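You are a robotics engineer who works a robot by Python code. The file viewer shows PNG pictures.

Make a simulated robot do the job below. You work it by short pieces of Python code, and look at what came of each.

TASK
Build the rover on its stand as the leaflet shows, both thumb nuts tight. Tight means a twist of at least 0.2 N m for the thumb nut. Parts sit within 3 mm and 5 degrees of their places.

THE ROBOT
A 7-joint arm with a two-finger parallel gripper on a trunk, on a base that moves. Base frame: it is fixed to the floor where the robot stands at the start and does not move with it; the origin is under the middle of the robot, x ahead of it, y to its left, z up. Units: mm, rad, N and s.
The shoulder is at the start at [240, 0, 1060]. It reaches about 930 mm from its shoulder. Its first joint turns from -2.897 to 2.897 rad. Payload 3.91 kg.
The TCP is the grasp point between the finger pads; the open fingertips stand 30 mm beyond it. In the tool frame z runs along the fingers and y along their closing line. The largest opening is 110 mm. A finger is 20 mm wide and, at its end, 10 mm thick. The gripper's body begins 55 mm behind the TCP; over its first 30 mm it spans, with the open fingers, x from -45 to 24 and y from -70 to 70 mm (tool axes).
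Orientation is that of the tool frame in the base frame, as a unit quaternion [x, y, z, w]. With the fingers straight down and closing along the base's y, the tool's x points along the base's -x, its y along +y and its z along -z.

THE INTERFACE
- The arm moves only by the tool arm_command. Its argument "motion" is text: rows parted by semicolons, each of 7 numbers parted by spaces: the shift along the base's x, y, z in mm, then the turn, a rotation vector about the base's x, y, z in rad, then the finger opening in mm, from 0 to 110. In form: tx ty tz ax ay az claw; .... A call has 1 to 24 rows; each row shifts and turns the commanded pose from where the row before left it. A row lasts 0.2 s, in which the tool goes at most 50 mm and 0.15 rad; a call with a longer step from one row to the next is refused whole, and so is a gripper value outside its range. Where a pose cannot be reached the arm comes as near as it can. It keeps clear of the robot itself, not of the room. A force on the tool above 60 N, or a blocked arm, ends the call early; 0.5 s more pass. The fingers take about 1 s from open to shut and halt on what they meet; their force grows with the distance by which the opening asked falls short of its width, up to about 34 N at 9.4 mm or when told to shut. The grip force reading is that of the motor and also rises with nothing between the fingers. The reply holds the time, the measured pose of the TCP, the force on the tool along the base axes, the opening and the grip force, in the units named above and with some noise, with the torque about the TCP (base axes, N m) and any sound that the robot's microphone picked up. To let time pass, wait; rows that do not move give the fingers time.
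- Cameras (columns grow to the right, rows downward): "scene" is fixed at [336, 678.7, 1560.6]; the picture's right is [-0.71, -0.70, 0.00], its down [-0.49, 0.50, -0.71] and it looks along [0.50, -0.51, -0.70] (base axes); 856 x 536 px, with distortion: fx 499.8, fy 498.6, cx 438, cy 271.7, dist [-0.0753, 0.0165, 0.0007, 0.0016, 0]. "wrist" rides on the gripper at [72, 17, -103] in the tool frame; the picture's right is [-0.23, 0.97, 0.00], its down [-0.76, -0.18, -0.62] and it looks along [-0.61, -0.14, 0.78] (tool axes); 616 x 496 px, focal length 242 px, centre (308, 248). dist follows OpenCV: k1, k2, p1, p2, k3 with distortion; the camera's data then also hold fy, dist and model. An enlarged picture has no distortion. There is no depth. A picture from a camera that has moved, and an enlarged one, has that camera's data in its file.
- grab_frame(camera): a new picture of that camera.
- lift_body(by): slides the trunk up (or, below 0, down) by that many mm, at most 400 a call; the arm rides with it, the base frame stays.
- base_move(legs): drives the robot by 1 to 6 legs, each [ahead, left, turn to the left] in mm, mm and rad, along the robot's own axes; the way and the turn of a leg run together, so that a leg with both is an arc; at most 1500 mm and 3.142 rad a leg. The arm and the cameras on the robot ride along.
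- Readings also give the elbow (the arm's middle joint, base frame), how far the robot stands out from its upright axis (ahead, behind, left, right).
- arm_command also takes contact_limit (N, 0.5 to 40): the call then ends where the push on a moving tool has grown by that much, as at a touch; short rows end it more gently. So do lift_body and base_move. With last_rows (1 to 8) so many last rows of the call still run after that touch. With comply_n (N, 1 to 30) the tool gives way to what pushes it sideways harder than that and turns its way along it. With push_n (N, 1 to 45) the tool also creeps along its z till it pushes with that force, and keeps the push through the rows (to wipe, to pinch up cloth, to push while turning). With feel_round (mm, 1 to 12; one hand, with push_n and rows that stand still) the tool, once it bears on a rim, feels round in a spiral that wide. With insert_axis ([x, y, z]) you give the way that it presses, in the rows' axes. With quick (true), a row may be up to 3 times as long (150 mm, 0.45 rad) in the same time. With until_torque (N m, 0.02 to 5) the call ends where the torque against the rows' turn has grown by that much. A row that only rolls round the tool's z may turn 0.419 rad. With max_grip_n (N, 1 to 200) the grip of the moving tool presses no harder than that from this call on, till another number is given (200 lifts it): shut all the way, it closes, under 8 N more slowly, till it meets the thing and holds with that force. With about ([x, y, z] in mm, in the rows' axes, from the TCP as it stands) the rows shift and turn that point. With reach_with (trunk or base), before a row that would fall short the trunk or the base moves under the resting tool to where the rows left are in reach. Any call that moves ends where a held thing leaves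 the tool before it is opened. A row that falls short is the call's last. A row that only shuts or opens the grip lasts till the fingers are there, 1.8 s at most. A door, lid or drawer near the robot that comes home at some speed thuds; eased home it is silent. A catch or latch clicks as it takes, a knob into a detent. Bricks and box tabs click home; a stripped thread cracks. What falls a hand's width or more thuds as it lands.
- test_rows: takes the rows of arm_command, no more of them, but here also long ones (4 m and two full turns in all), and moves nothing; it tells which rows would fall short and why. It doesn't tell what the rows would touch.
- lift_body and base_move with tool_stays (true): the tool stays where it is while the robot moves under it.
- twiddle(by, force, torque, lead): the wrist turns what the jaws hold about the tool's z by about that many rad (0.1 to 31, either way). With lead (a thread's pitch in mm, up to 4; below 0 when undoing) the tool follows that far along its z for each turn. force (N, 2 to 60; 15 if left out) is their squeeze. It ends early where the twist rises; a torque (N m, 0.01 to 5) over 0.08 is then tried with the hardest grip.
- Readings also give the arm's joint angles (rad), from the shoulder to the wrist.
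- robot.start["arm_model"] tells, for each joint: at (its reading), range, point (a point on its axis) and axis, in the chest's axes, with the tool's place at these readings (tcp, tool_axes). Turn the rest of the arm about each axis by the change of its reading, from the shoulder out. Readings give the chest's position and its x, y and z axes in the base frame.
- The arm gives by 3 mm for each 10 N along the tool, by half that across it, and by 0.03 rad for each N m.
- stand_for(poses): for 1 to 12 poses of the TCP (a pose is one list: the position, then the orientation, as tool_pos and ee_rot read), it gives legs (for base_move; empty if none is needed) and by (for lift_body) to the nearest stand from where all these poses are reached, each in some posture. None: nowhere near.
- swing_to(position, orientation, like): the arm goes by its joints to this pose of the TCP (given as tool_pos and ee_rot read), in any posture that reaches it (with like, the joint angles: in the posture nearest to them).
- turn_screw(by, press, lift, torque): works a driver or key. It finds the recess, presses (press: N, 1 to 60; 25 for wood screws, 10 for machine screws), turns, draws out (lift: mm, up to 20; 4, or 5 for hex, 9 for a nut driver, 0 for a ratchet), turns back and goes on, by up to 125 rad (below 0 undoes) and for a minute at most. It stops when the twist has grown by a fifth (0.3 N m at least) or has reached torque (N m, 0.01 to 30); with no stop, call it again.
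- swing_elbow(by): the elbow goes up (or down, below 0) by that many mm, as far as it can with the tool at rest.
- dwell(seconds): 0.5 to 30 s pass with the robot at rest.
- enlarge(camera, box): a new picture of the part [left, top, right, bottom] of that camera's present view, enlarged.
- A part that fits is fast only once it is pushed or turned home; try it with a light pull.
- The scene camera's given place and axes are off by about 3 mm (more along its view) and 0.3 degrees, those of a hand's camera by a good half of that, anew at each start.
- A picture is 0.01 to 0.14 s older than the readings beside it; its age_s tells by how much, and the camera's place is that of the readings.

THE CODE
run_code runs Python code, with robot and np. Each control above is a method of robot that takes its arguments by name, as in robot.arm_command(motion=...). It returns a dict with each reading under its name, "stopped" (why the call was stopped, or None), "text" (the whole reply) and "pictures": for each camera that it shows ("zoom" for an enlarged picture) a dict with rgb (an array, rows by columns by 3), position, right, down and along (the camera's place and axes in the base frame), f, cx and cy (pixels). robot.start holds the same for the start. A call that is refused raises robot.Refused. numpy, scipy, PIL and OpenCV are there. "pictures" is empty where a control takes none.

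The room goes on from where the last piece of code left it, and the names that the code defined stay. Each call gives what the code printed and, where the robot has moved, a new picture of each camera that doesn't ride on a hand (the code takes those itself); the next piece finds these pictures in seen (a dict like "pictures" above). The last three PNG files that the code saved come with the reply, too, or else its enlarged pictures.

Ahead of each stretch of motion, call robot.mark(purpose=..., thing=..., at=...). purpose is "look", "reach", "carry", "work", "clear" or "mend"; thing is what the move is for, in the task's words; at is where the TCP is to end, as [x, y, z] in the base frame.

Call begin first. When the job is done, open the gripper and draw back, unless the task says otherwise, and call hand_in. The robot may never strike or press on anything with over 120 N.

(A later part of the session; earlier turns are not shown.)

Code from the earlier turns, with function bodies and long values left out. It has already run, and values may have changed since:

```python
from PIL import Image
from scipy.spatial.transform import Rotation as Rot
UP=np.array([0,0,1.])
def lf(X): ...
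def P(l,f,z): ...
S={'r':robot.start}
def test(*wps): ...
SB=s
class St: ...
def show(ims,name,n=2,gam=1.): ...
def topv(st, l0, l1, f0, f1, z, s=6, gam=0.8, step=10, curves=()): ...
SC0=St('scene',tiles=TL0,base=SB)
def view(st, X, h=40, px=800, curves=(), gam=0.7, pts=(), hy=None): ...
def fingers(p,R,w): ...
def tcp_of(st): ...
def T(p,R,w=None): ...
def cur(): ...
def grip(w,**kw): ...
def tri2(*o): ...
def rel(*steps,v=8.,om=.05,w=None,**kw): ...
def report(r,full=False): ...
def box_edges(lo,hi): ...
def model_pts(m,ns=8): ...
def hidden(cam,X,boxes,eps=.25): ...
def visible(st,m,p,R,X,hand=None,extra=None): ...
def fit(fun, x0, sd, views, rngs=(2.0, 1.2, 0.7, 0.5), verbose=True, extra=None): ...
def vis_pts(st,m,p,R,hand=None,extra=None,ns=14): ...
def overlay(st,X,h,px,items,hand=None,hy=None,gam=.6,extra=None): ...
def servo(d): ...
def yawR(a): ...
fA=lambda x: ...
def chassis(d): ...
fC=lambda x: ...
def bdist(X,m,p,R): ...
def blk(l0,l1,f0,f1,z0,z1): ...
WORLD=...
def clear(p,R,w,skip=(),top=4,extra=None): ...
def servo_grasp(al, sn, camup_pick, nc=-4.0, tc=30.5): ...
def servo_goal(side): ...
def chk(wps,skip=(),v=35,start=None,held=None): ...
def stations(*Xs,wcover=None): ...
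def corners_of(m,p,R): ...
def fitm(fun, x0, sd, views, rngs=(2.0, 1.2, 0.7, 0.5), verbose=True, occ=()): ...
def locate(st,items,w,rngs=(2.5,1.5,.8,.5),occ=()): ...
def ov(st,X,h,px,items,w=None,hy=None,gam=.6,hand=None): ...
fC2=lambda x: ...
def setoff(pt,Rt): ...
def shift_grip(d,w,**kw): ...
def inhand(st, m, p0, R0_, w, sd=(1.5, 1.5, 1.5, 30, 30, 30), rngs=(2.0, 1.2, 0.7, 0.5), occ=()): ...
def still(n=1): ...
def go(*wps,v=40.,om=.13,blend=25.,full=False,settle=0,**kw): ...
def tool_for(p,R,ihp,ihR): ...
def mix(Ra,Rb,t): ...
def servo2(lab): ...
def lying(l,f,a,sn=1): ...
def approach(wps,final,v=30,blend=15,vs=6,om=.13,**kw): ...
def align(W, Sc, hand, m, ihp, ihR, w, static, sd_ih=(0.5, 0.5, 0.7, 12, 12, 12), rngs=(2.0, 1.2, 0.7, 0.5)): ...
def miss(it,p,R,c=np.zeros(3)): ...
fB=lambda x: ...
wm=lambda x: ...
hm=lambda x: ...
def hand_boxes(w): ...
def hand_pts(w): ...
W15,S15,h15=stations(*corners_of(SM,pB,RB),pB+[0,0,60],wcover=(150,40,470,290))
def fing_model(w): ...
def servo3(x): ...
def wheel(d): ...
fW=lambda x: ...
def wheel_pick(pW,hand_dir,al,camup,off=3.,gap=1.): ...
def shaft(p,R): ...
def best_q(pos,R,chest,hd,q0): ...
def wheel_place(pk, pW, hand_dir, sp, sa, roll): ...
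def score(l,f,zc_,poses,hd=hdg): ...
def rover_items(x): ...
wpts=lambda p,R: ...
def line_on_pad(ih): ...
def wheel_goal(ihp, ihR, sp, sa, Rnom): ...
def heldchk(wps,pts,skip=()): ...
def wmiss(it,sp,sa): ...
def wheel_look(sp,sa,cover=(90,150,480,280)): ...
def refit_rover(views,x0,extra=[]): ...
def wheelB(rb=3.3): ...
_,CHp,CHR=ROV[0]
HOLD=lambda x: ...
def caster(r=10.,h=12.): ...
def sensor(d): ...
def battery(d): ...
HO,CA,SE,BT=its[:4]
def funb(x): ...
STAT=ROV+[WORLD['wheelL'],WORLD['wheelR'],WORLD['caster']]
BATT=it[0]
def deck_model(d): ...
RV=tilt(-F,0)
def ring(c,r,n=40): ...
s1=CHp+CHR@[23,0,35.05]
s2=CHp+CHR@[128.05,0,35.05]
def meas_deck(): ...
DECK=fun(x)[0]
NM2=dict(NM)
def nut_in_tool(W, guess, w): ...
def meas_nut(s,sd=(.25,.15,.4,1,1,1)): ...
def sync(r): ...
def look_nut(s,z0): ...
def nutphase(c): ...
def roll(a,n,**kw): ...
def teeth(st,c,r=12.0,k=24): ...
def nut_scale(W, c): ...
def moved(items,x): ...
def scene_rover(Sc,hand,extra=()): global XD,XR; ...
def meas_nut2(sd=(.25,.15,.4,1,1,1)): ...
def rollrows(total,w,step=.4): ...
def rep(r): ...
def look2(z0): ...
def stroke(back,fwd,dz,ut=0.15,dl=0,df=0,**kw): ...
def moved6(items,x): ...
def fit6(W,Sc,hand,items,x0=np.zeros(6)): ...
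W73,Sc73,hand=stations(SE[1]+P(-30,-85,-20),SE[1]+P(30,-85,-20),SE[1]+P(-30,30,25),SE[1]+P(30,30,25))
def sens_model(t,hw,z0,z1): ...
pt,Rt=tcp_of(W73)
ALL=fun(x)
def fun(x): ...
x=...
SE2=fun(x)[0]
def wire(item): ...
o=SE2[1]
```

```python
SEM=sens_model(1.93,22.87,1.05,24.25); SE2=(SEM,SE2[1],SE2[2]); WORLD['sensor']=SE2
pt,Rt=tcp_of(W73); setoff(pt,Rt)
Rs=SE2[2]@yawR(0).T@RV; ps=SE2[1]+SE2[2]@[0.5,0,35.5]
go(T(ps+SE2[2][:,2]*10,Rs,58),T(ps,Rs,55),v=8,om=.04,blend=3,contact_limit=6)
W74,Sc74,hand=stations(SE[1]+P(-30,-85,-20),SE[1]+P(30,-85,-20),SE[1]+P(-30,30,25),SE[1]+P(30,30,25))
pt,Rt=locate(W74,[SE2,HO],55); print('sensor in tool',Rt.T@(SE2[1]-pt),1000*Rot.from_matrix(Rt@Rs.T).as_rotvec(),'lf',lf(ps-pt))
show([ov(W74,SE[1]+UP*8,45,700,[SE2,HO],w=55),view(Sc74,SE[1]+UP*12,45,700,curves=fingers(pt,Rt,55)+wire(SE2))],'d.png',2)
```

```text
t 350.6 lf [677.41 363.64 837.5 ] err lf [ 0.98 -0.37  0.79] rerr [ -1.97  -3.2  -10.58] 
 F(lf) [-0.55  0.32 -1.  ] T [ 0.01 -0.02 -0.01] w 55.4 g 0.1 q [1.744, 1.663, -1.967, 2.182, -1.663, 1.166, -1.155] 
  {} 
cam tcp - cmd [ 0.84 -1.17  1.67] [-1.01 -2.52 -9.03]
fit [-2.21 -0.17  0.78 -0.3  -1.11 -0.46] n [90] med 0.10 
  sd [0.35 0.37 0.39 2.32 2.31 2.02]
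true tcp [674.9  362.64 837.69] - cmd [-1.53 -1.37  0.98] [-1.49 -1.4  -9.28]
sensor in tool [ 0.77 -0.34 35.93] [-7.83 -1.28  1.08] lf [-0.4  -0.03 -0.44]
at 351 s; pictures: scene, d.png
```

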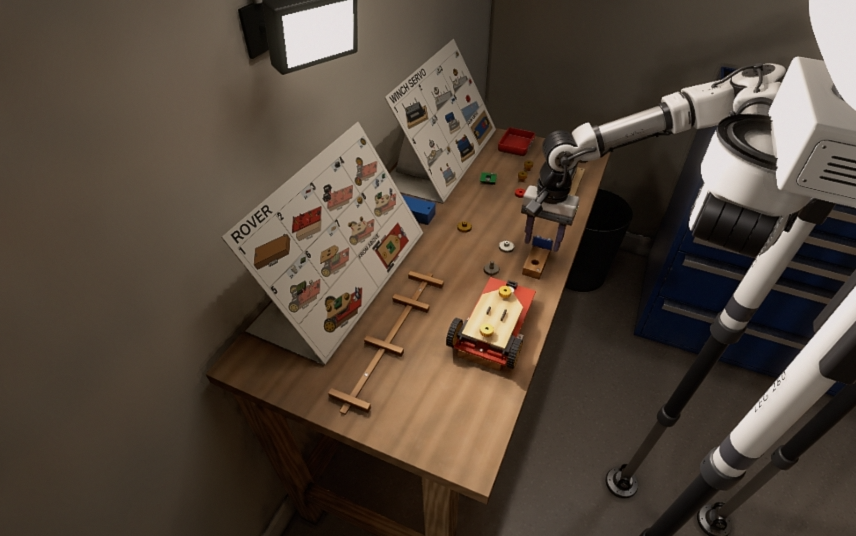

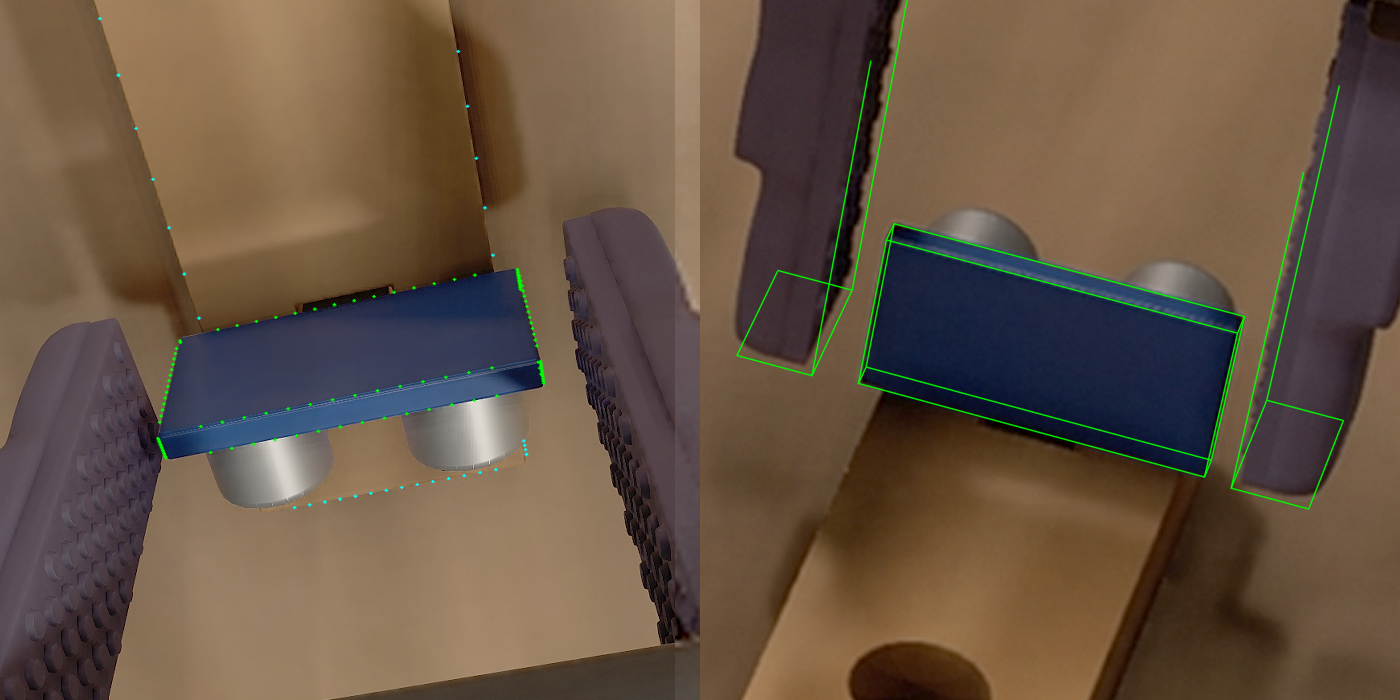

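```python
shift_grip(P(-.25,0,-.3),0,max_grip_n=26); w_=S['r']['width']
W75,Sc75,hand=stations(SE[1]+P(-30,-85,-20),SE[1]+P(30,-85,-20),SE[1]+P(-30,30,25),SE[1]+P(30,30,25))
pt,Rt=tcp_of(W75)
it,hand=align(W75,Sc75,hand,SEM,Rt.T@(SE2[1]-pt),Rt.T@SE2[2],w_,[HO],sd_ih=(1,1,1,15,15,15),rngs=(1.,.6,.4))
pt,Rt,_=hand; ihp,ihR=Rt.T@(it[0][1]-pt),Rt.T@it[0][2]; print(ihp,1000*Rot.from_matrix(ihR@(RV.T@yawR(0)).T).as_rotvec())
CH=ALL[0]; SG=(CH[1]+CH[2]@[181.02,0,10.15-1.05],CH[2])
pt_,Rt_=tool_for(*SG,ihp,ihR); print(lf(pt_))
robot.mark(purpose='carry',thing='sensor',at=pt_.tolist())
rel(SE2[2][:,2]*20,v=5,contact_limit=10)
W76,Sc76,hand=stations(SE[1]+P(-30,-85,-20),SE[1]+P(30,-85,-20),SE[1]+P(-30,30,45),SE[1]+P(30,30,45))
it,hand=align(W76,Sc76,hand,SEM,ihp,ihR,w_,[HO],sd_ih=(.5,.3,.5,15,15,15),rngs=(1.5,1.,.6,.4))
o=it[0][1]
show([view(W76,o,28,700,curves=wire(it[0])),view(Sc76,o,28,700,curves=wire(it[0]))],'d.png',2)
```

```text
t 351.8 lf [675.6  363.05 836.1 ] err lf [-0.58 -0.96 -0.31] rerr [ -1.97  -3.2  -10.58] 
 F(lf) [ 1.2  -0.61 -0.6 ] T [-0.01 -0.   -0.01] w 44.9 g 23.5 q [1.744, 1.662, -1.969, 2.182, -1.665, 1.164, -1.155] 
  {} 
cam tcp - cmd [-0.74 -1.24  0.87] [-2.89 -0.   -8.48]
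fit [-0.47 -0.18  0.42  0.08  0.01 -0.56 -0.42  0.6  -0.16 -0.31  0.01 -0.36] n [44, 70] med 0.07 
  sd [ 0.38  0.44  0.38  2.36  2.33  2.29  0.45  0.44  0.7  11.9  10.74 11.77]
true tcp - cmd [-1.23 -1.27  0.42] [-2.85  0.32 -8.02]
[ 0.54 -0.21 35.38] [-3.88  8.55  1.28]
[700.14 207.92 852.45]
t 353.3 lf [675.67 364.25 857.6 ] err lf [-0.44 -1.24  1.24] rerr [ -3.09  -4.85 -10.62] 
 F(lf) [0.27 0.96 0.2 ] T [-0.02  0.    0.01] w 44.9 g 23.4 q [1.759, 1.695, -1.927, 2.199, -1.618, 1.182, -1.168] 
  {} 
cam tcp - cmd [ 0.3  -1.52  0.97] [-1.76 -2.05 -8.29]
fit [-0.33 -0.01  0.56 -0.15 -0.2   0.03 -0.05 -0.03  0.03 -0.26  0.01 -0.04] n [33, 68] med 0.05 
  sd [ 0.52  0.43  0.35  2.35  2.37  2.44  0.3   0.28  0.44 12.03 10.48 11.63]
true tcp - cmd [-0.13 -1.28  0.52] [-1.93 -1.93 -8.42]
at 353 s; pictures: scene, d.png
```

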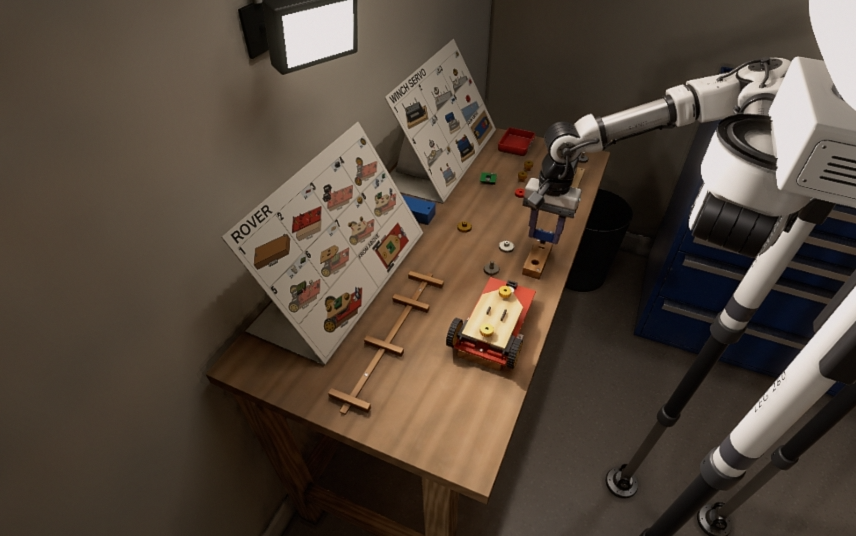

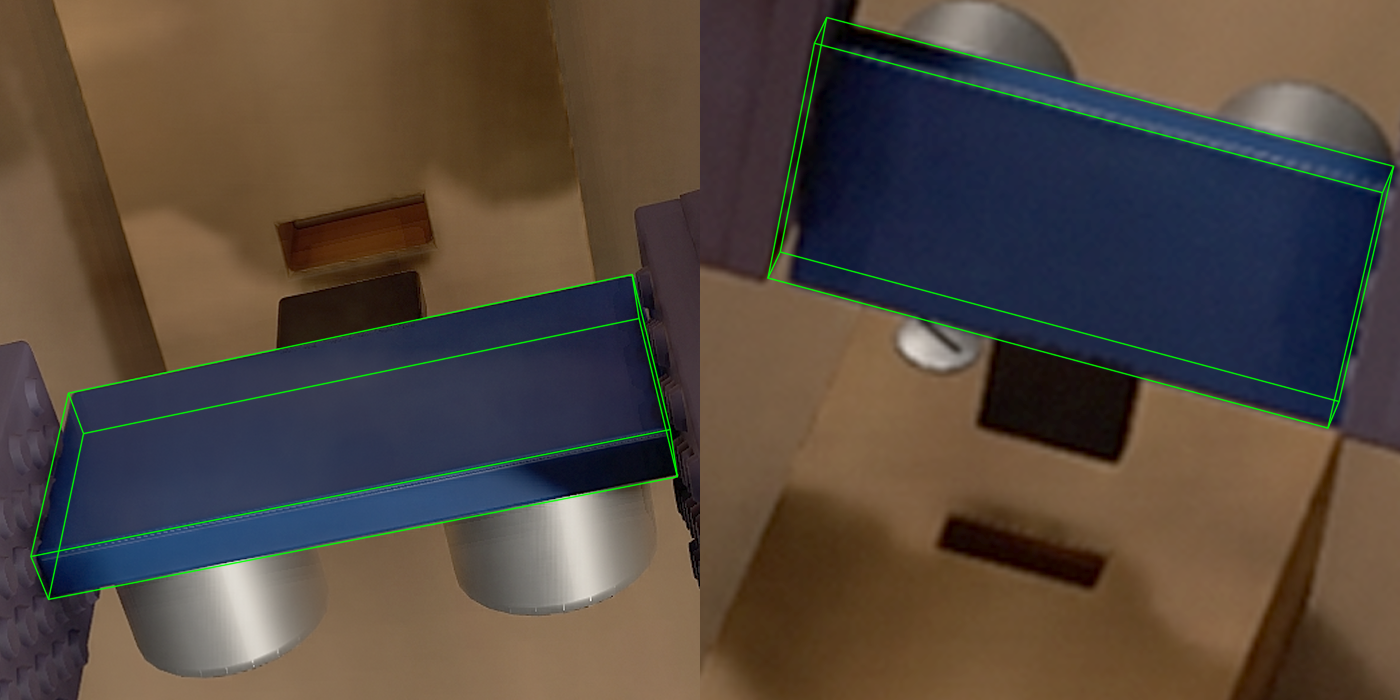

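```python
def sens_full(pt_h,pw,pl):
    m=sens_model(1.93,22.87,1.05,24.25); m['box']=m['box']+[((-pt_h,-pw,-pl),(pt_h,pw,1.0))]; return m
def fun(x):
    W76.d=x[:6].copy(); pt,Rt=tcp_of(W76)
    return [(sens_full(*x[12:15]),pt+Rt@(ihp+x[6:9]),Rt@Rot.from_rotvec(x[9:12]/1000).as_matrix()@ihR),HO]
x=fitm(fun,np.r_[np.zeros(12),2.05,6,9],[1.5]*3+[2.5]*3+[.4,.3,.5,12,12,12]+[.1,.3,2],[(W76,(0,0,w_)),(Sc76,hand)],rngs=(2.5,1.5,1,.6,.4))
it=fun(x); SEF=it[0][0]; pt,Rt=tcp_of(W76); print(lf(pt-S['cp'])); PL=x[14]
ihp,ihR=Rt.T@(it[0][1]-pt),Rt.T@it[0][2]; print(ihp,1000*Rot.from_matrix(ihR@(RV.T@yawR(0)).T).as_rotvec())
show([view(W76,o,28,700,curves=wire(it[0])),view(Sc76,o,28,700,curves=wire(it[0]))],'d.png',2)
```

```text
fit [-1.9   0.26  0.79 -0.37 -0.73 -0.46 -0.15  0.18  0.01  0.44 -4.18 -1.08  2.02  5.87  7.77] n [70, 107] med 0.09 
  sd [0.42 0.43 0.36 2.39 2.37 2.23 0.23 0.15 0.41 9.26 8.44 9.71 0.1  0.11 0.39]
[-1.82 -1.27  0.52]
[ 0.4  -0.03 35.39] [-3.44  4.38  0.19]
at 353 s; pictures: d.png
```

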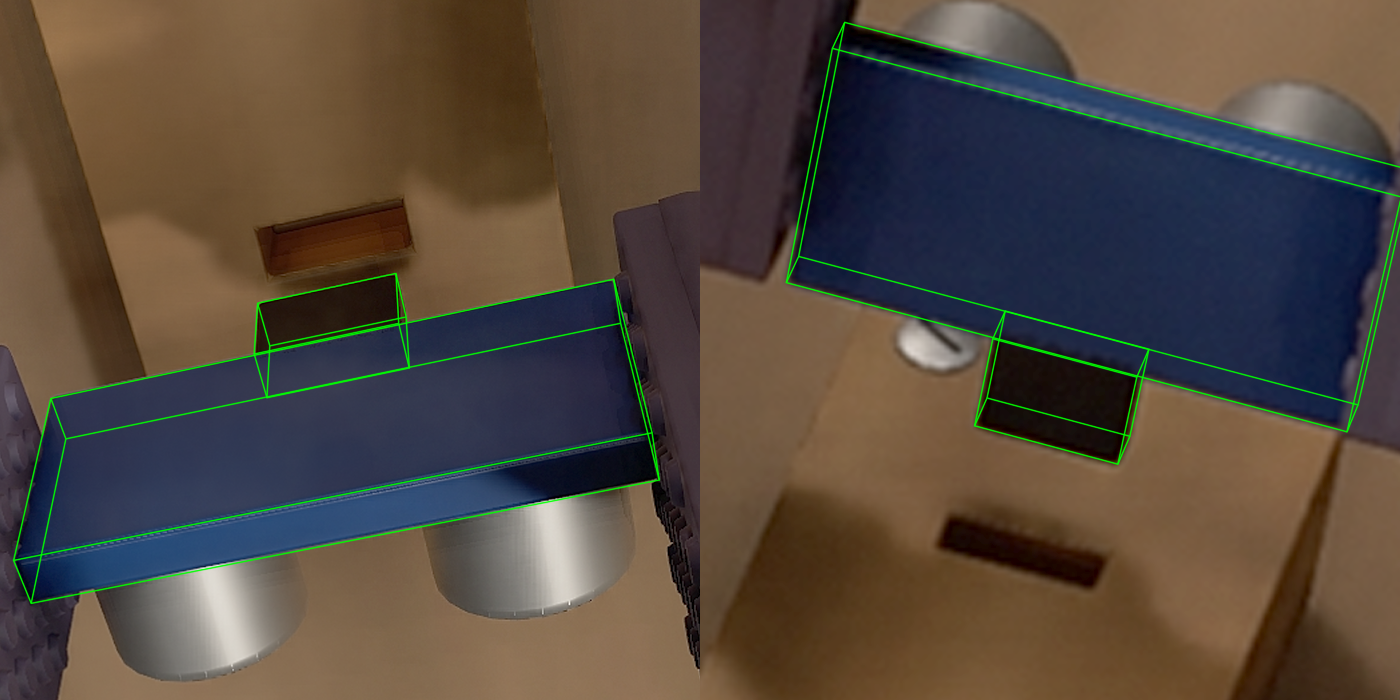

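```python
S['off']=P(-1.4,-0.8,0.0); S['roff']=np.array([-1,-2,-9])/1000
pt_,Rt_=tool_for(*SG,ihp,ihR); p0,R0_=cur()
wps=[T(P(678,340,880),mix(R0_,Rt_,.3)),T(P(697,232,882),Rt_),T(pt_+UP*24,Rt_)]
fin=[T(pt_+UP*13,Rt_)]
pts=np.array([ihp+ihR@np.array(c) for c in [(x_,y_,z_) for x_ in(-2,2) for y_,z_ in ((-6,-7.8),(6,-7.8),(-23,1),(23,1))]+[(14,-13,6),(14,13,6)]])
heldchk(wps,pts,skip=('sensor','table'))
chk(wps+fin,skip=('sensor',),start=(S['cp'],S['cR'],45))
approach(wps,fin,v=30,blend=14,vs=6)
def meas_sensor(sd=(.3,.15,.4,8,8,8)):
    W,Sc,hand=stations(CHp+CHR@[100,50,20],CHp+CHR@[100,-50,20],CHp+CHR@[195,50,0],CHp+CHR@[195,-50,0],CHp+CHR@[190,25,55],CHp+CHR@[190,-25,55])
    Sc.around([CHp+CHR@[-20,70,20],CHp+CHR@[-20,-70,20],s2],m=10)
    def fun(x):
        W.d=x[:6].copy(); pt,Rt=tcp_of(W)
        return [(SEF,pt+Rt@(ihp+x[6:9]),Rt@Rot.from_rotvec(x[9:12]/1000).as_matrix()@ihR)]+moved6(ALL,x[12:])
    x=fitm(fun,np.zeros(18),[1.5]*3+[2.5]*3+list(sd)+[.3,.3,.2,.002,.002,.003],[(W,(0,0,w_)),(Sc,hand)],(2.5,1.5,1,.6,.4))
    it=fun(x); pt,Rt=tcp_of(W); ch=it[1]; G=(ch[1]+ch[2]@[181.02,0,9.1],ch[2]); print('true tcp - cmd',lf(pt-S['cp']),'rover rot',x[15:]*1000)
    d,a=miss(it[0],*G,c=np.array([0,0,-7.8]))
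    slot=[ch[1]+ch[2]@[181.02+a_*2.6,b_*6.56,10.15] for a_,b_ in ((1,1),(1,-1),(-1,-1),(-1,1),(1,1))]
    show([view(W,G[0]+UP*4,25,700,curves=wire(it[0])+[slot],gam=.5),view(Sc,G[0]+UP*4,28,700,curves=wire(it[0])+[slot],gam=.5)],'d.png',2)
    return W,Sc,it,(pt,Rt,w_),d,a
W77,Sc77,it,hand,d,a=meas_sensor()
```

```text
held clearance (14.6, 'holder', [677.0, 362.0, 860.0])
min clearance (20.3, 'chassis', [4.0, 22.0, 30.0], [701.0, 209.0, 865.0])
t 356.0 lf [702.21 208.25 865.5 ] err lf [ 0.87 -0.47  0.04] rerr [ 2.9   4.73 -5.06] 
 F(lf) [-0.24  0.34  0.8 ] T [0.02 0.02 0.  ] w 44.9 g 23.1 q [1.388, 1.663, -1.918, 2.375, -1.756, 1.265, -0.571] 
  {} 
cam tcp - cmd [ 1.19 -1.18  2.45] [ 3.85  0.4  -3.79]
fit [-0.45 -0.43  2.78 -0.11 -0.92  0.87 -0.01 -0.01  0.03 -0.17  1.56  0.29 -0.04  0.05  0.11 -0.    0.   -0.  ] n [319, 804] med 0.14 
  sd [0.35 0.34 0.31 2.22 1.99 1.98 0.21 0.11 0.31 6.58 6.66 7.2  0.05 0.15 0.17 0.   0.   0.  ]
true tcp - cmd [0.3  0.06 0.01] rover rot [-1.25  0.18 -1.62]
part - goal (l,f,z) [ 1.89  0.59 12.74] rot (l,f,z) mrad [ 8.12 -0.66  5.28]
at 356 s; pictures: scene, d.png
```

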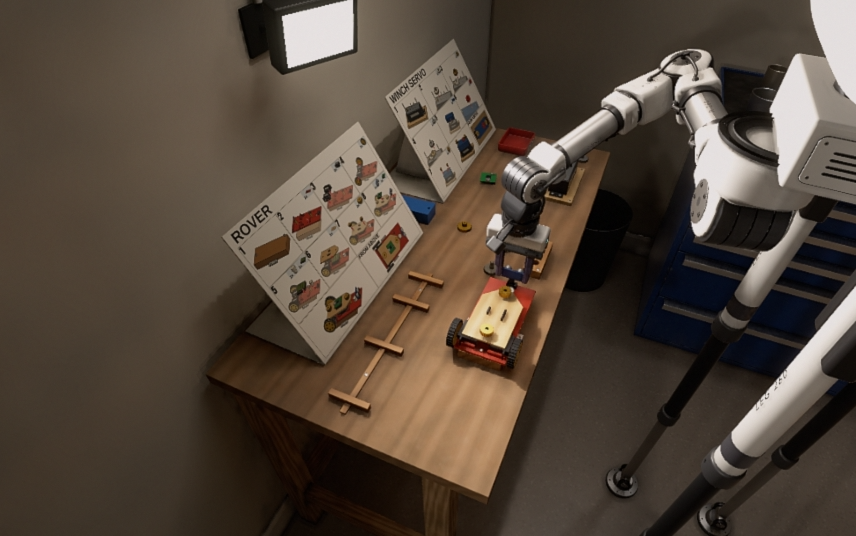

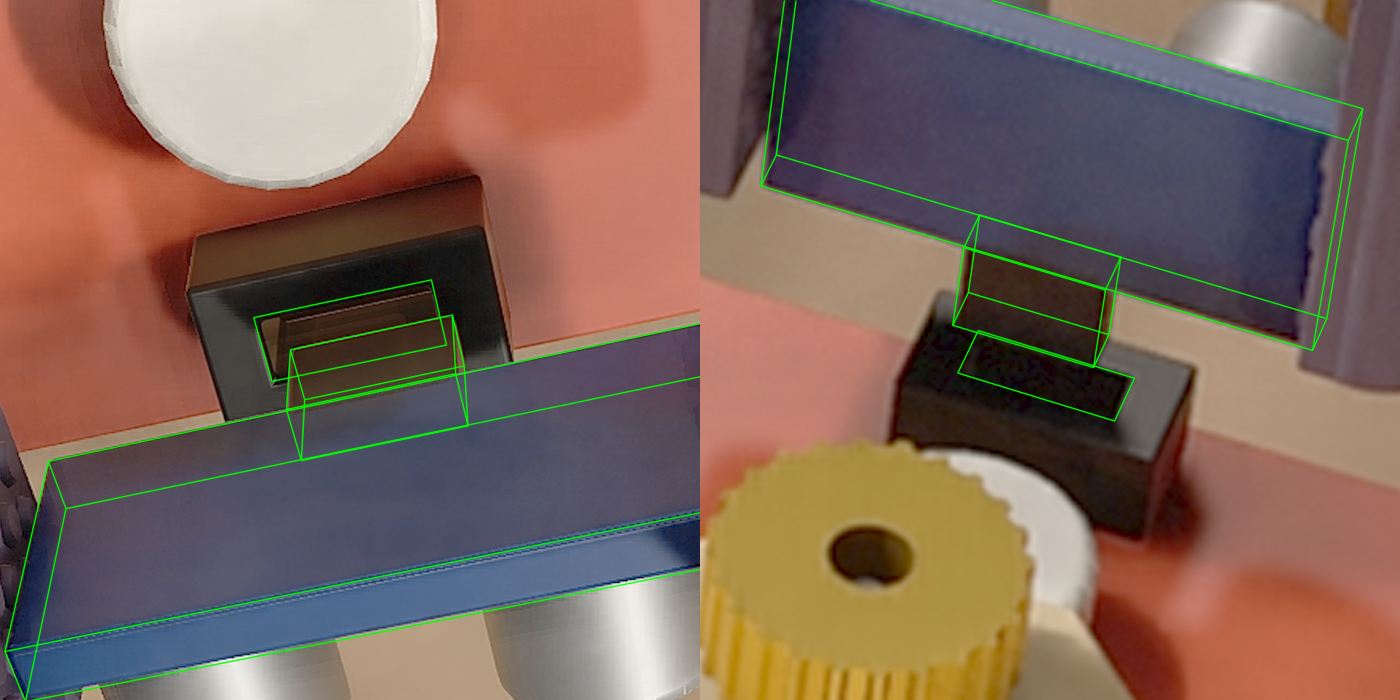

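```python
rel(np.r_[P(-1.75,-0.8,-2.6),-0.8*a],v=4,contact_limit=4)
W78,Sc78,it,hand,d,a=meas_sensor()
```

```text
t 357.0 lf [700.24 207.81 864.4 ] err lf [ 0.65 -0.11  1.54] rerr [ 3.6  -3.51 -9.64] 
 F(lf) [-0.2   0.24 -1.2 ] T [-0.03  0.04  0.02] w 44.9 g 23.2 q [1.384, 1.662, -1.927, 2.382, -1.773, 1.267, -0.546] 
  {} 
cam tcp - cmd [ 2.16 -0.5   0.1 ] [ 4.19 -1.68 -9.96]
fit [-1.37  0.46  0.44 -0.43 -0.91  0.45  0.01  0.02 -0.03  0.28  0.55 -0.13 -0.04  0.08  0.07 -0.    0.   -0.  ] n [321, 778] med 0.14 
  sd [0.34 0.34 0.31 2.21 2.   1.95 0.21 0.12 0.31 6.9  6.91 7.26 0.06 0.15 0.17 0.   0.   0.  ]
true tcp - cmd [ 0.56 -0.21  0.09] rover rot [-1.19  0.16 -1.35]
part - goal (l,f,z) [ 0.48 -0.22 10.31] rot (l,f,z) mrad [-0.12  1.1  -4.63]
at 357 s; pictures: scene, d.png
```

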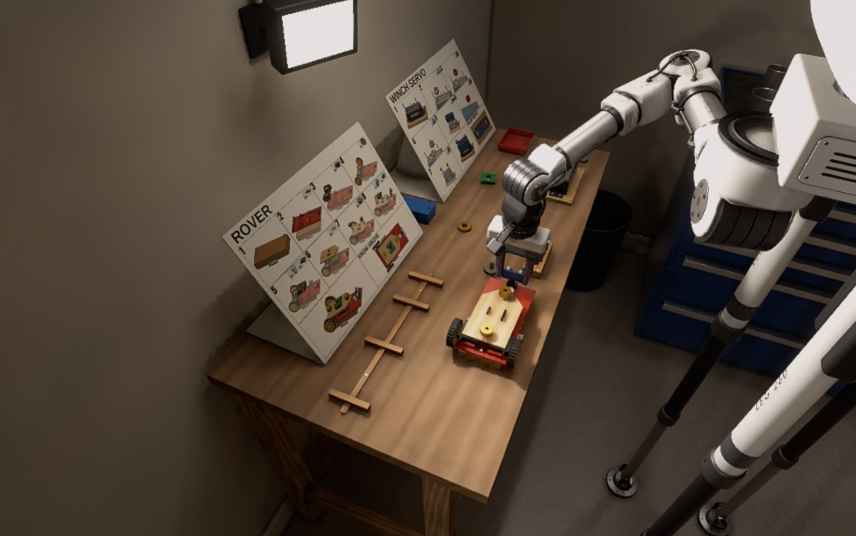

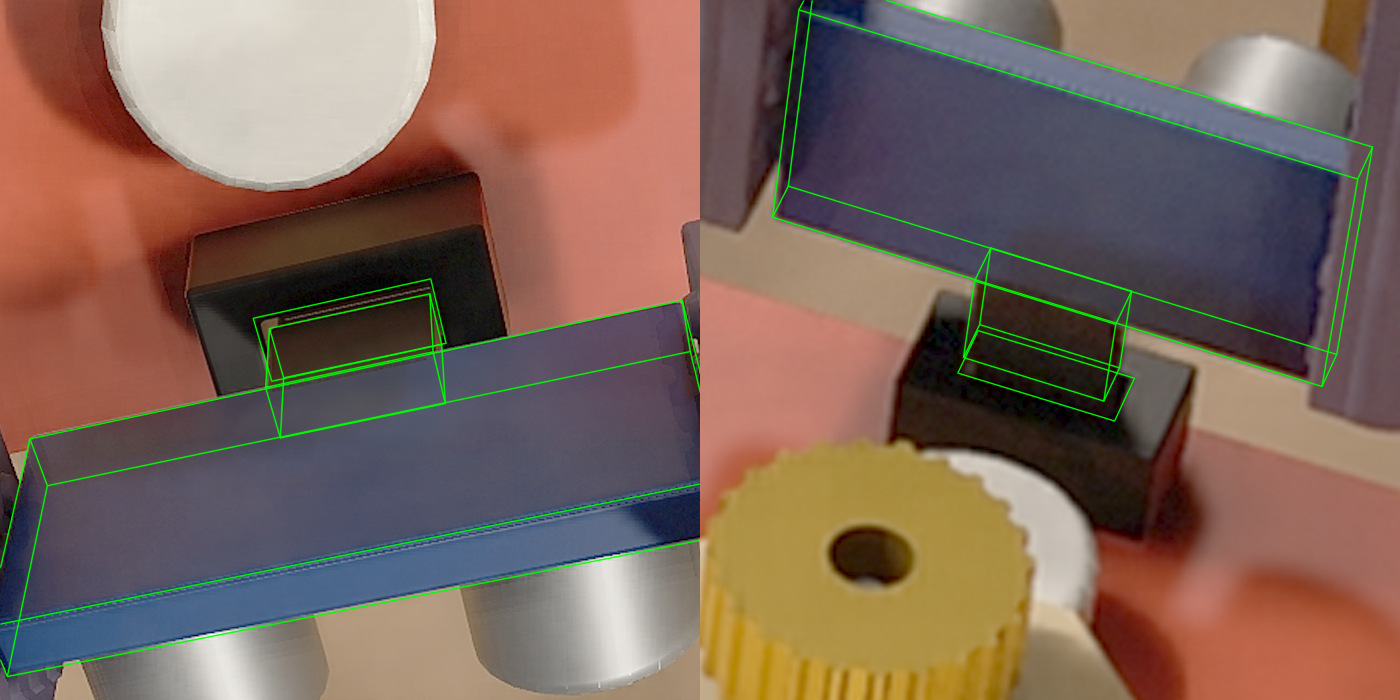

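```python
rel(P(-0.5,0.35,-0.8),P(0,0.15,-10.5),v=2.0,contact_limit=5,full=True)
W79,Sc79,it,hand,d,a=meas_sensor()
```

```text
time: 359.2
tool_pos: [728.1, 58.6, 853.5]
ee_rot: [0.574, 0.819, 0.0, 0.001]
contact_force: [0.3, -1.6, -0.1]
ft_torque: [0.15, -0.03, 0.0]
width: 44.9
grip_force: 23.4
joint angles: [1.382, 1.648, -1.951, 2.377, -1.801, 1.255, -0.545]
elbow: [630.3, -268.1, 1177.6]
joints allow a turn about the tool's z of: [3.84, -2.443]
trunk travel left (down, up): [-680.0, 3.0]
robot x, y, heading: [188.4, -65.2, 0.354]
stands out: [604.0, 340.0, 340.0, 419.0]
chest position: [319.8, -13.1, 1164.8]
chest axes: [[0.936, 0.352, 0.0], [-0.352, 0.936, 0.0001], [0.0, -0.0001, 1.0]]
heard: snap
stopped in row 8: the force on the tool changed by as much as was asked; the commanded pose now lies on the row's line, as far along as the tool got
cam tcp - cmd [ 2.37 -2.31  0.54] [  8.59  -3.03 -11.17]
fit [-1.26  1.2   1.8  -0.91 -0.37  0.14 -0.01  0.01  0.01  0.75 -0.15 -0.07 -0.02 -0.32 -0.05 -0.    0.   -0.  ] n [272, 714] med 0.14 
  sd [0.34 0.33 0.31 2.23 2.1  2.03 0.23 0.13 0.32 7.07 7.17 7.38 0.06 0.15 0.17 0.   0.   0.  ]
true tcp - cmd [ 0.58 -0.54 -0.05] rover rot [-0.99  0.21 -1.74]
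part - goal (l,f,z) [0.14 0.22 0.93] rot (l,f,z) mrad [ 2.08  3.53 -4.94]
at 359 s; pictures: scene, d.png
```

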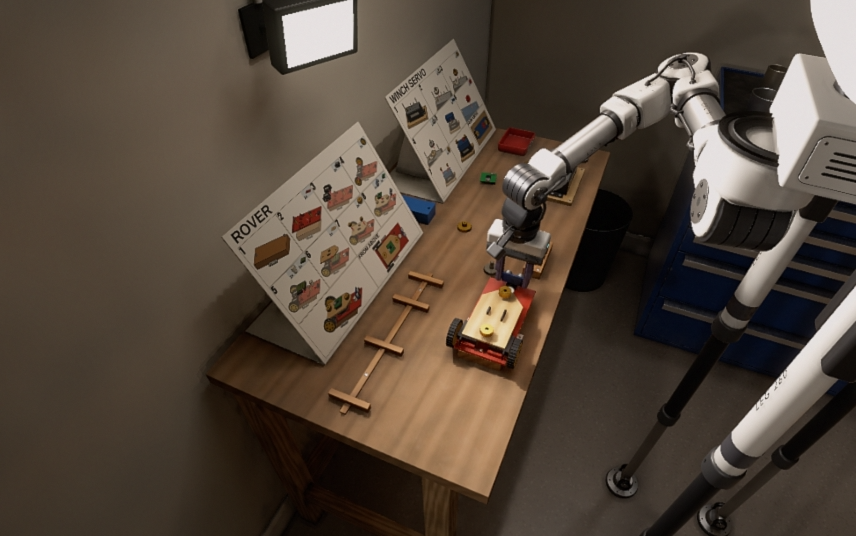

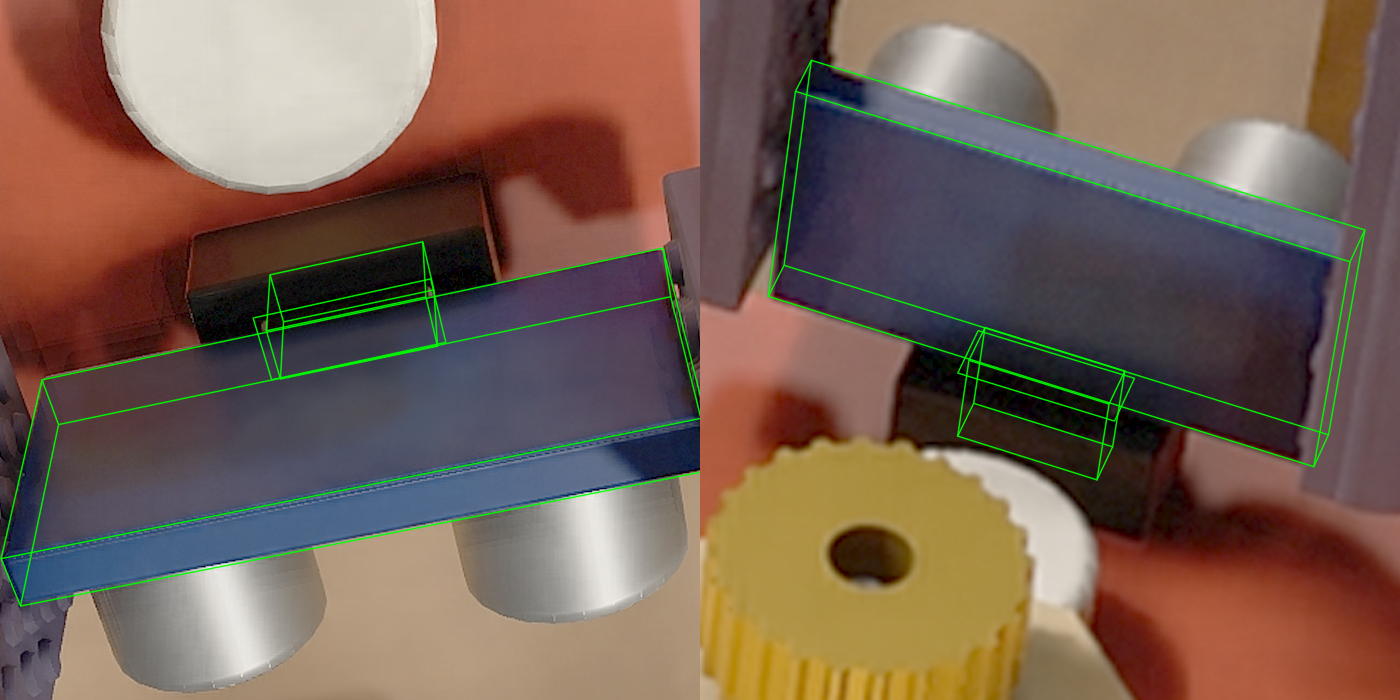

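```python
SENS=it[0]; ALL=it[1:]; WORLD['sensor']=SENS
Sb=St('scene',base=SB).around([P(850,570,780),P(910,630,795),P(850,630,780),P(910,570,795)],m=10)
B0=P(880,600,785)
show([view(Sb,B0,45,600),view(W15,B0,45,600),topv(Sb,840,920,560,640,786,s=7.5),topv(W15,840,920,560,640,786,s=7.5)],'d.png',2)
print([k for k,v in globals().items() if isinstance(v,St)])
```

```text
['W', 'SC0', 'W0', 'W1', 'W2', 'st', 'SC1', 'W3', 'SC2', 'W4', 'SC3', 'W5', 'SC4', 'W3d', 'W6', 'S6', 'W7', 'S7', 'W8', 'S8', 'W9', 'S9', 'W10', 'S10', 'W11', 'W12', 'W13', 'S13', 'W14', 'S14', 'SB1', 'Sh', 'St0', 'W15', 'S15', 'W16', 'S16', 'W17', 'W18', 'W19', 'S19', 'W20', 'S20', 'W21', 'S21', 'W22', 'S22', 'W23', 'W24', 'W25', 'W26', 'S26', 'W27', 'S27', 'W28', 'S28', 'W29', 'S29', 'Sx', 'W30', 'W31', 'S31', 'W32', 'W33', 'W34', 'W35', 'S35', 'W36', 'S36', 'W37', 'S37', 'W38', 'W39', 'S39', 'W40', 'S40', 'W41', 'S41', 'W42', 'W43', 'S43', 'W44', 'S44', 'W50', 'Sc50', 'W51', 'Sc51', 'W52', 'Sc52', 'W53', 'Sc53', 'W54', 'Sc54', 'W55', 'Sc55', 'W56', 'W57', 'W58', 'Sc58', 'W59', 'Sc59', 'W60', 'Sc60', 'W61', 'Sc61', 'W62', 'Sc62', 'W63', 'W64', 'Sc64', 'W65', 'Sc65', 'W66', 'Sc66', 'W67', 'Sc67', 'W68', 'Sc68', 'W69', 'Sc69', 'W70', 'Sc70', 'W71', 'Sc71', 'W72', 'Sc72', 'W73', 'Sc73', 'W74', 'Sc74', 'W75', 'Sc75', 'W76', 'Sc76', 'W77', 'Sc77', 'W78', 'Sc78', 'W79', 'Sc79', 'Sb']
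at 359 s; pictures: d.png
```

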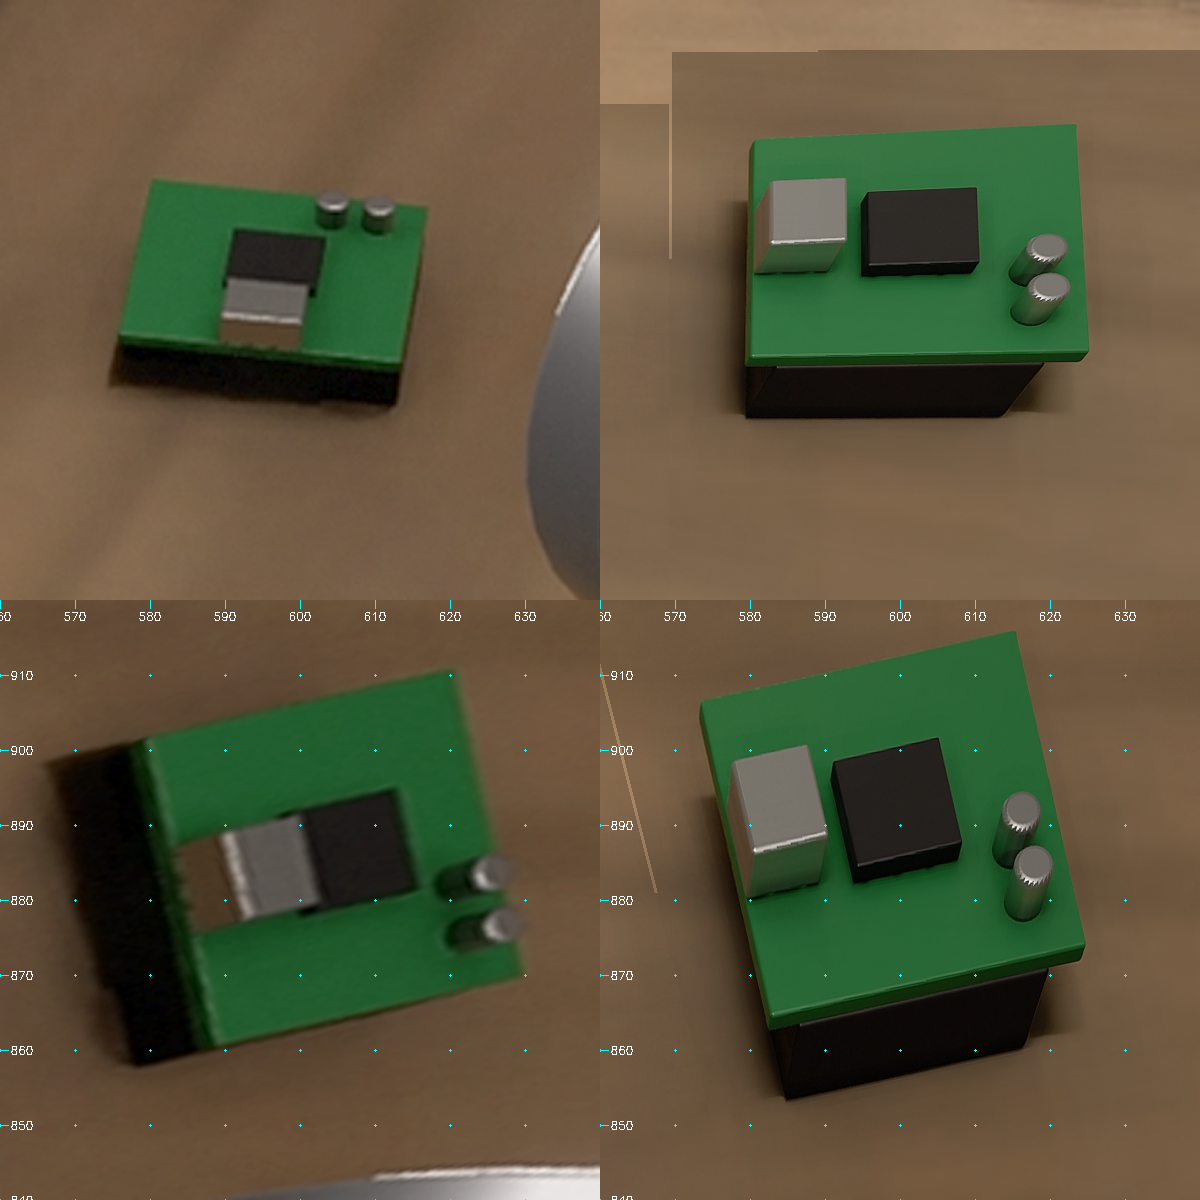

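```python
def board_model(d):
    hx,hy,zt,th, s0,s1_,sy, u0,u1,uy,uh, c0,c1,cy,ch=d
    return dict(box=[((-hx,-hy,zt-th),(hx,hy,zt)),((s0,-sy,0),(s1_,-sy+9.5,zt-th)),((u0,-uy,zt),(u1,uy,zt+uh)),((c0,-cy,zt),(c1,cy,zt+ch))],occ=[((-11,10.3,0),(11,sy,zt-th))])
d0=np.array([20.8,20.8,10.5,2,-16,16,19.5,-20.5,-11,5.8,7,-7,7.5,7,2.5])
def fun(x):
    W15.d=W15d+x[18:24]
    return [(board_model(x[3:18]),P(x[0],x[1],780),yawR(x[2]))]
W15d=W15.d.copy(); print(W15d)
x0=np.r_[884,598,.22,d0,np.zeros(6)]
x=fitm(fun,x0,[3,3,.05]+[1,1,2,.5,2,2,2,1,1,1,1.5,1,1,1,1]+[.4]*3+[1]*3,[(Sb,None),(SC0,None),(W15,None)],rngs=(3,2,1.2,.7,.5))
BO=fun(x)[0]; xb=x.copy()
show([ov(s_,B0,40,700,[BO]) for s_ in (Sb,W15)],'d.png',2)
```

```text
[-0.99  1.45  1.43 -0.41  1.4   0.43]
fit [883.65 597.44   0.22  21.25  20.9   10.89   1.16 -16.42  17.1   20.92 -21.12 -10.78   5.9    4.94  -6.42   7.26   6.96   2.     0.04   0.06   0.03  -0.06
  -0.02   0.07] n [220, 222, 206] med 0.05 
  sd [0.11 0.33 0.   0.11 0.07 0.24 0.43 0.27 0.3  0.13 0.24 0.2  0.07 0.17 0.16 0.19 0.07 0.17 0.33 0.3  0.32 0.88 0.89 0.92]
at 359 s; pictures: d.png
```

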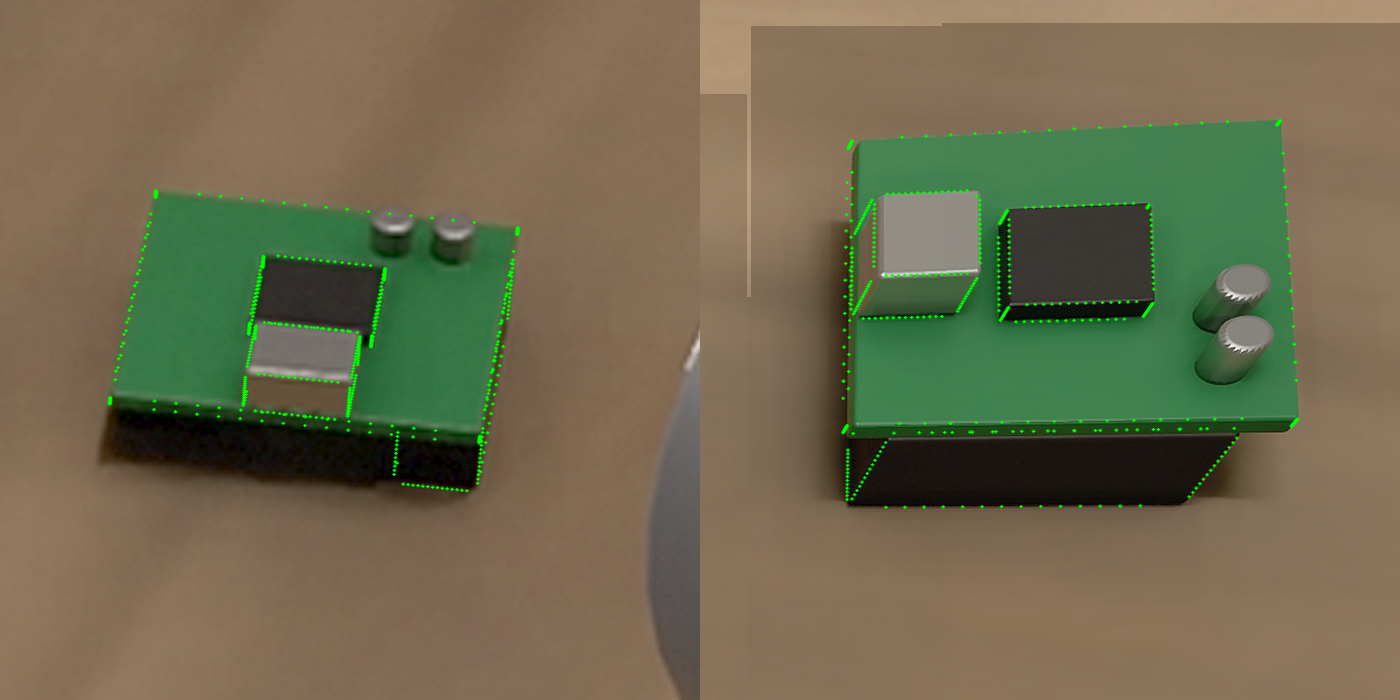

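```python
x0=xb.copy(); x0[3:10]=[21,20.9,10.9,2.2,-16.3,16.6,20.5]; x0[1]+=.25
x=fitm(fun,x0,[1,1,.02]+[.3,.3,.5,.3,1,1,1,1,1,1,1.5,1,1,1,1]+[.4]*3+[1]*3,[(Sb,None),(SC0,None),(W15,None)],rngs=(.8,.5,.4))
BO=fun(x)[0]; xb=x.copy(); WORLD['board']=BO
Sb.cover(380,110,620,280)
Image.fromarray(topv(Sb,740,1010,370,760,790,s=3,step=20)).save('d.png')
Rg=BO[2]@yawR(0).T@RV; pg=BO[1]+UP*33
S['off']=P(-.5,-.8,0.); S['roff']=np.array([2,-1,-8])/1000
p0,R0_=cur()
wps=[T(p0+UP*36,R0_,58),T(P(850,540,892),Rg,60),T(pg+UP*45,Rg,60)]
fin=[T(pg+UP*16,Rg,60)]
chk(wps+fin,skip=('sensor',),start=(S['cp'],S['cR'],56)); chk(wps+fin,skip=[k for k in WORLD if k!='sensor'],start=(S['cp'],S['cR'],56))
test(*wps,*fin,T(pg,Rg,60))
```

```text
fit [883.73 597.78   0.22  20.88  20.94  10.84   2.02 -16.76  16.74  20.97 -21.51 -11.04   5.9    4.96  -6.74   6.95   6.98   2.01   0.06   0.07   0.03  -0.05
  -0.02   0.07] n [219, 219, 180] med 0.01 
  sd [0.1  0.29 0.   0.11 0.07 0.21 0.18 0.26 0.28 0.12 0.22 0.21 0.07 0.16 0.16 0.2  0.07 0.17 0.32 0.29 0.32 0.88 0.88 0.92]
min clearance (11.8, 'board', [10.0, 30.0, 30.0], [884.0, 599.0, 829.0])
min clearance (3.9, 'sensor', [1.0, 28.0, 30.0], [699.0, 208.0, 859.0])
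every row is in reach
at 359 s; pictures: scene, d.png
```

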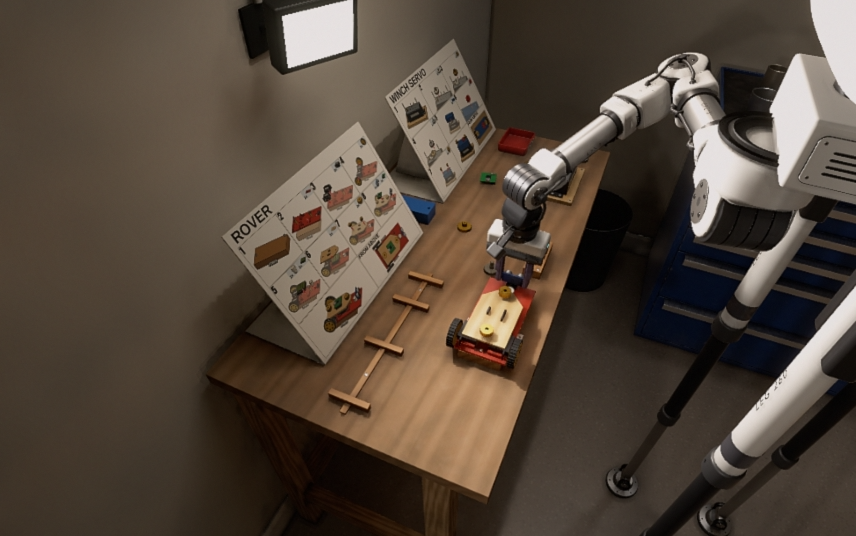

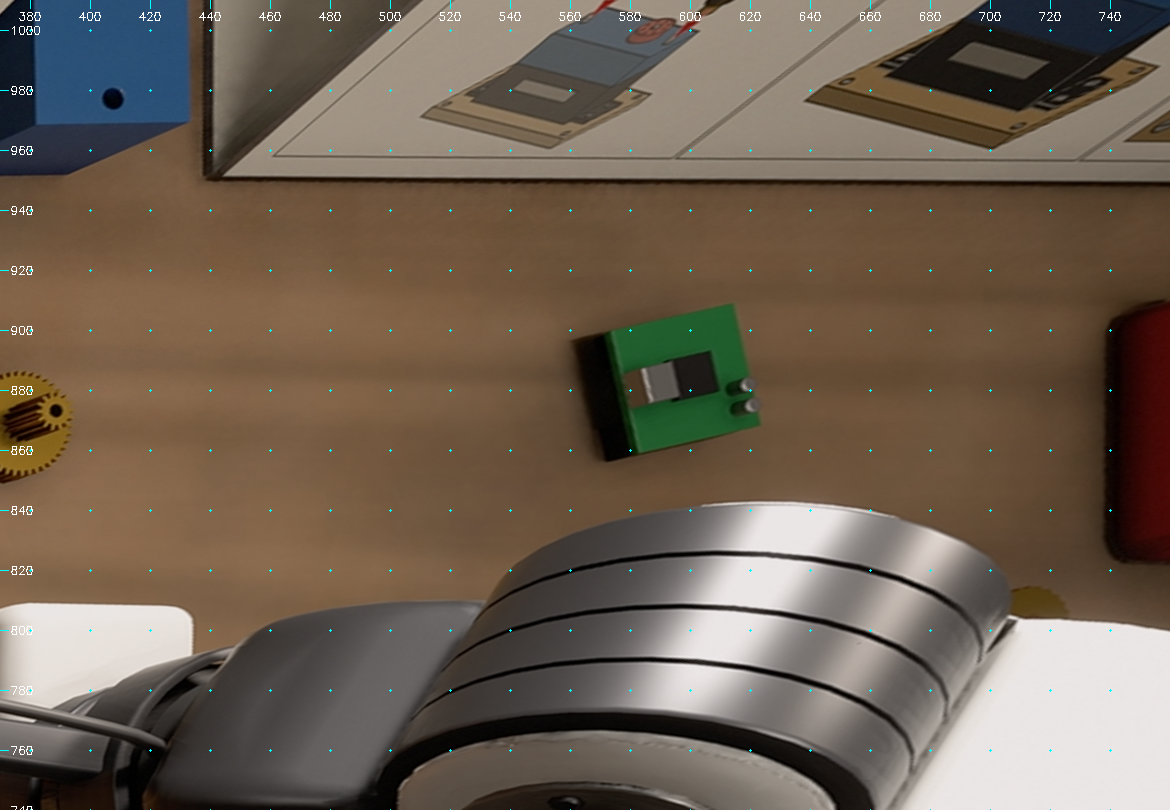

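```python
robot.mark(purpose='clear',thing='sensor',at=(p0+UP*36).tolist())
grip(57)
robot.mark(purpose='reach',thing='board',at=pg.tolist())
wps=[T(p0+UP*38,R0_,58),T(P(850,540,892),Rg,58),T(pg+UP*45,Rg,58)]; fin=[T(pg+UP*16,Rg,58)]
approach(wps,fin,v=42,blend=14,vs=10)
W80,Sc80,hand=stations(BO[1]+P(-32,-32,0),BO[1]+P(32,-32,0),BO[1]+P(-32,32,15),BO[1]+P(32,32,15))
Sc80.around([CHp+CHR@[200,60,0],CHp+CHR@[200,-60,0],CHp+CHR@[-20,70,20],CHp+CHR@[-20,-70,20],s2+UP*10,CHp+CHR@[200,0,40]],m=10)
pt,Rt=locate(W80,[BO],58); print('board in tool',Rt.T@(BO[1]-pt),1000*Rot.from_matrix(Rt@Rg.T).as_rotvec())
show([ov(W80,BO[1]+UP*8,42,700,[BO],w=58),view(Sc80,CHp+CHR@[100,0,20],110,700)],'d.png',2)
```

```text
t 360.0 lf [699.82 206.68 854.5 ] err lf [ 0.72 -1.71  1.  ] rerr [ 3.73  3.69 -9.68] 
 F(lf) [-0.11 -0.26  0.  ] T [ 0.   -0.01  0.02] w 57.2 g 0.1 q [1.377, 1.648, -1.953, 2.377, -1.796, 1.258, -0.541] 
  {'mean force': [1.27, -0.69, 0.01]} 
t 364.0 lf [885.35 596.72 829.7 ] err lf [ 1.12 -1.87  0.7 ] rerr [ 4.7  -0.17 -8.13] 
 F(lf) [-0.53  0.55  1.  ] T [-0.01 -0.    0.03] w 58.1 g 0.0 q [1.143, 1.48, -1.838, 0.794, -1.445, 1.318, -2.154] 
  {} 
cam tcp - cmd [-1.14 -2.32  1.55] [ 4.08 -0.88 -9.91]
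fit [-0.51 -0.66  0.8   0.42 -0.12 -0.38] n [185] med 0.05 
  sd [0.37 0.41 0.54 2.35 2.29 2.32]
true tcp [882.57 596.19 829.48] - cmd [-1.67 -2.39  0.48] [ 4.35 -0.42 -9.69]
board in tool [-1.92  0.75 49.48] [ 2.36  0.57 -1.69]
at 364 s; pictures: scene, d.png
```

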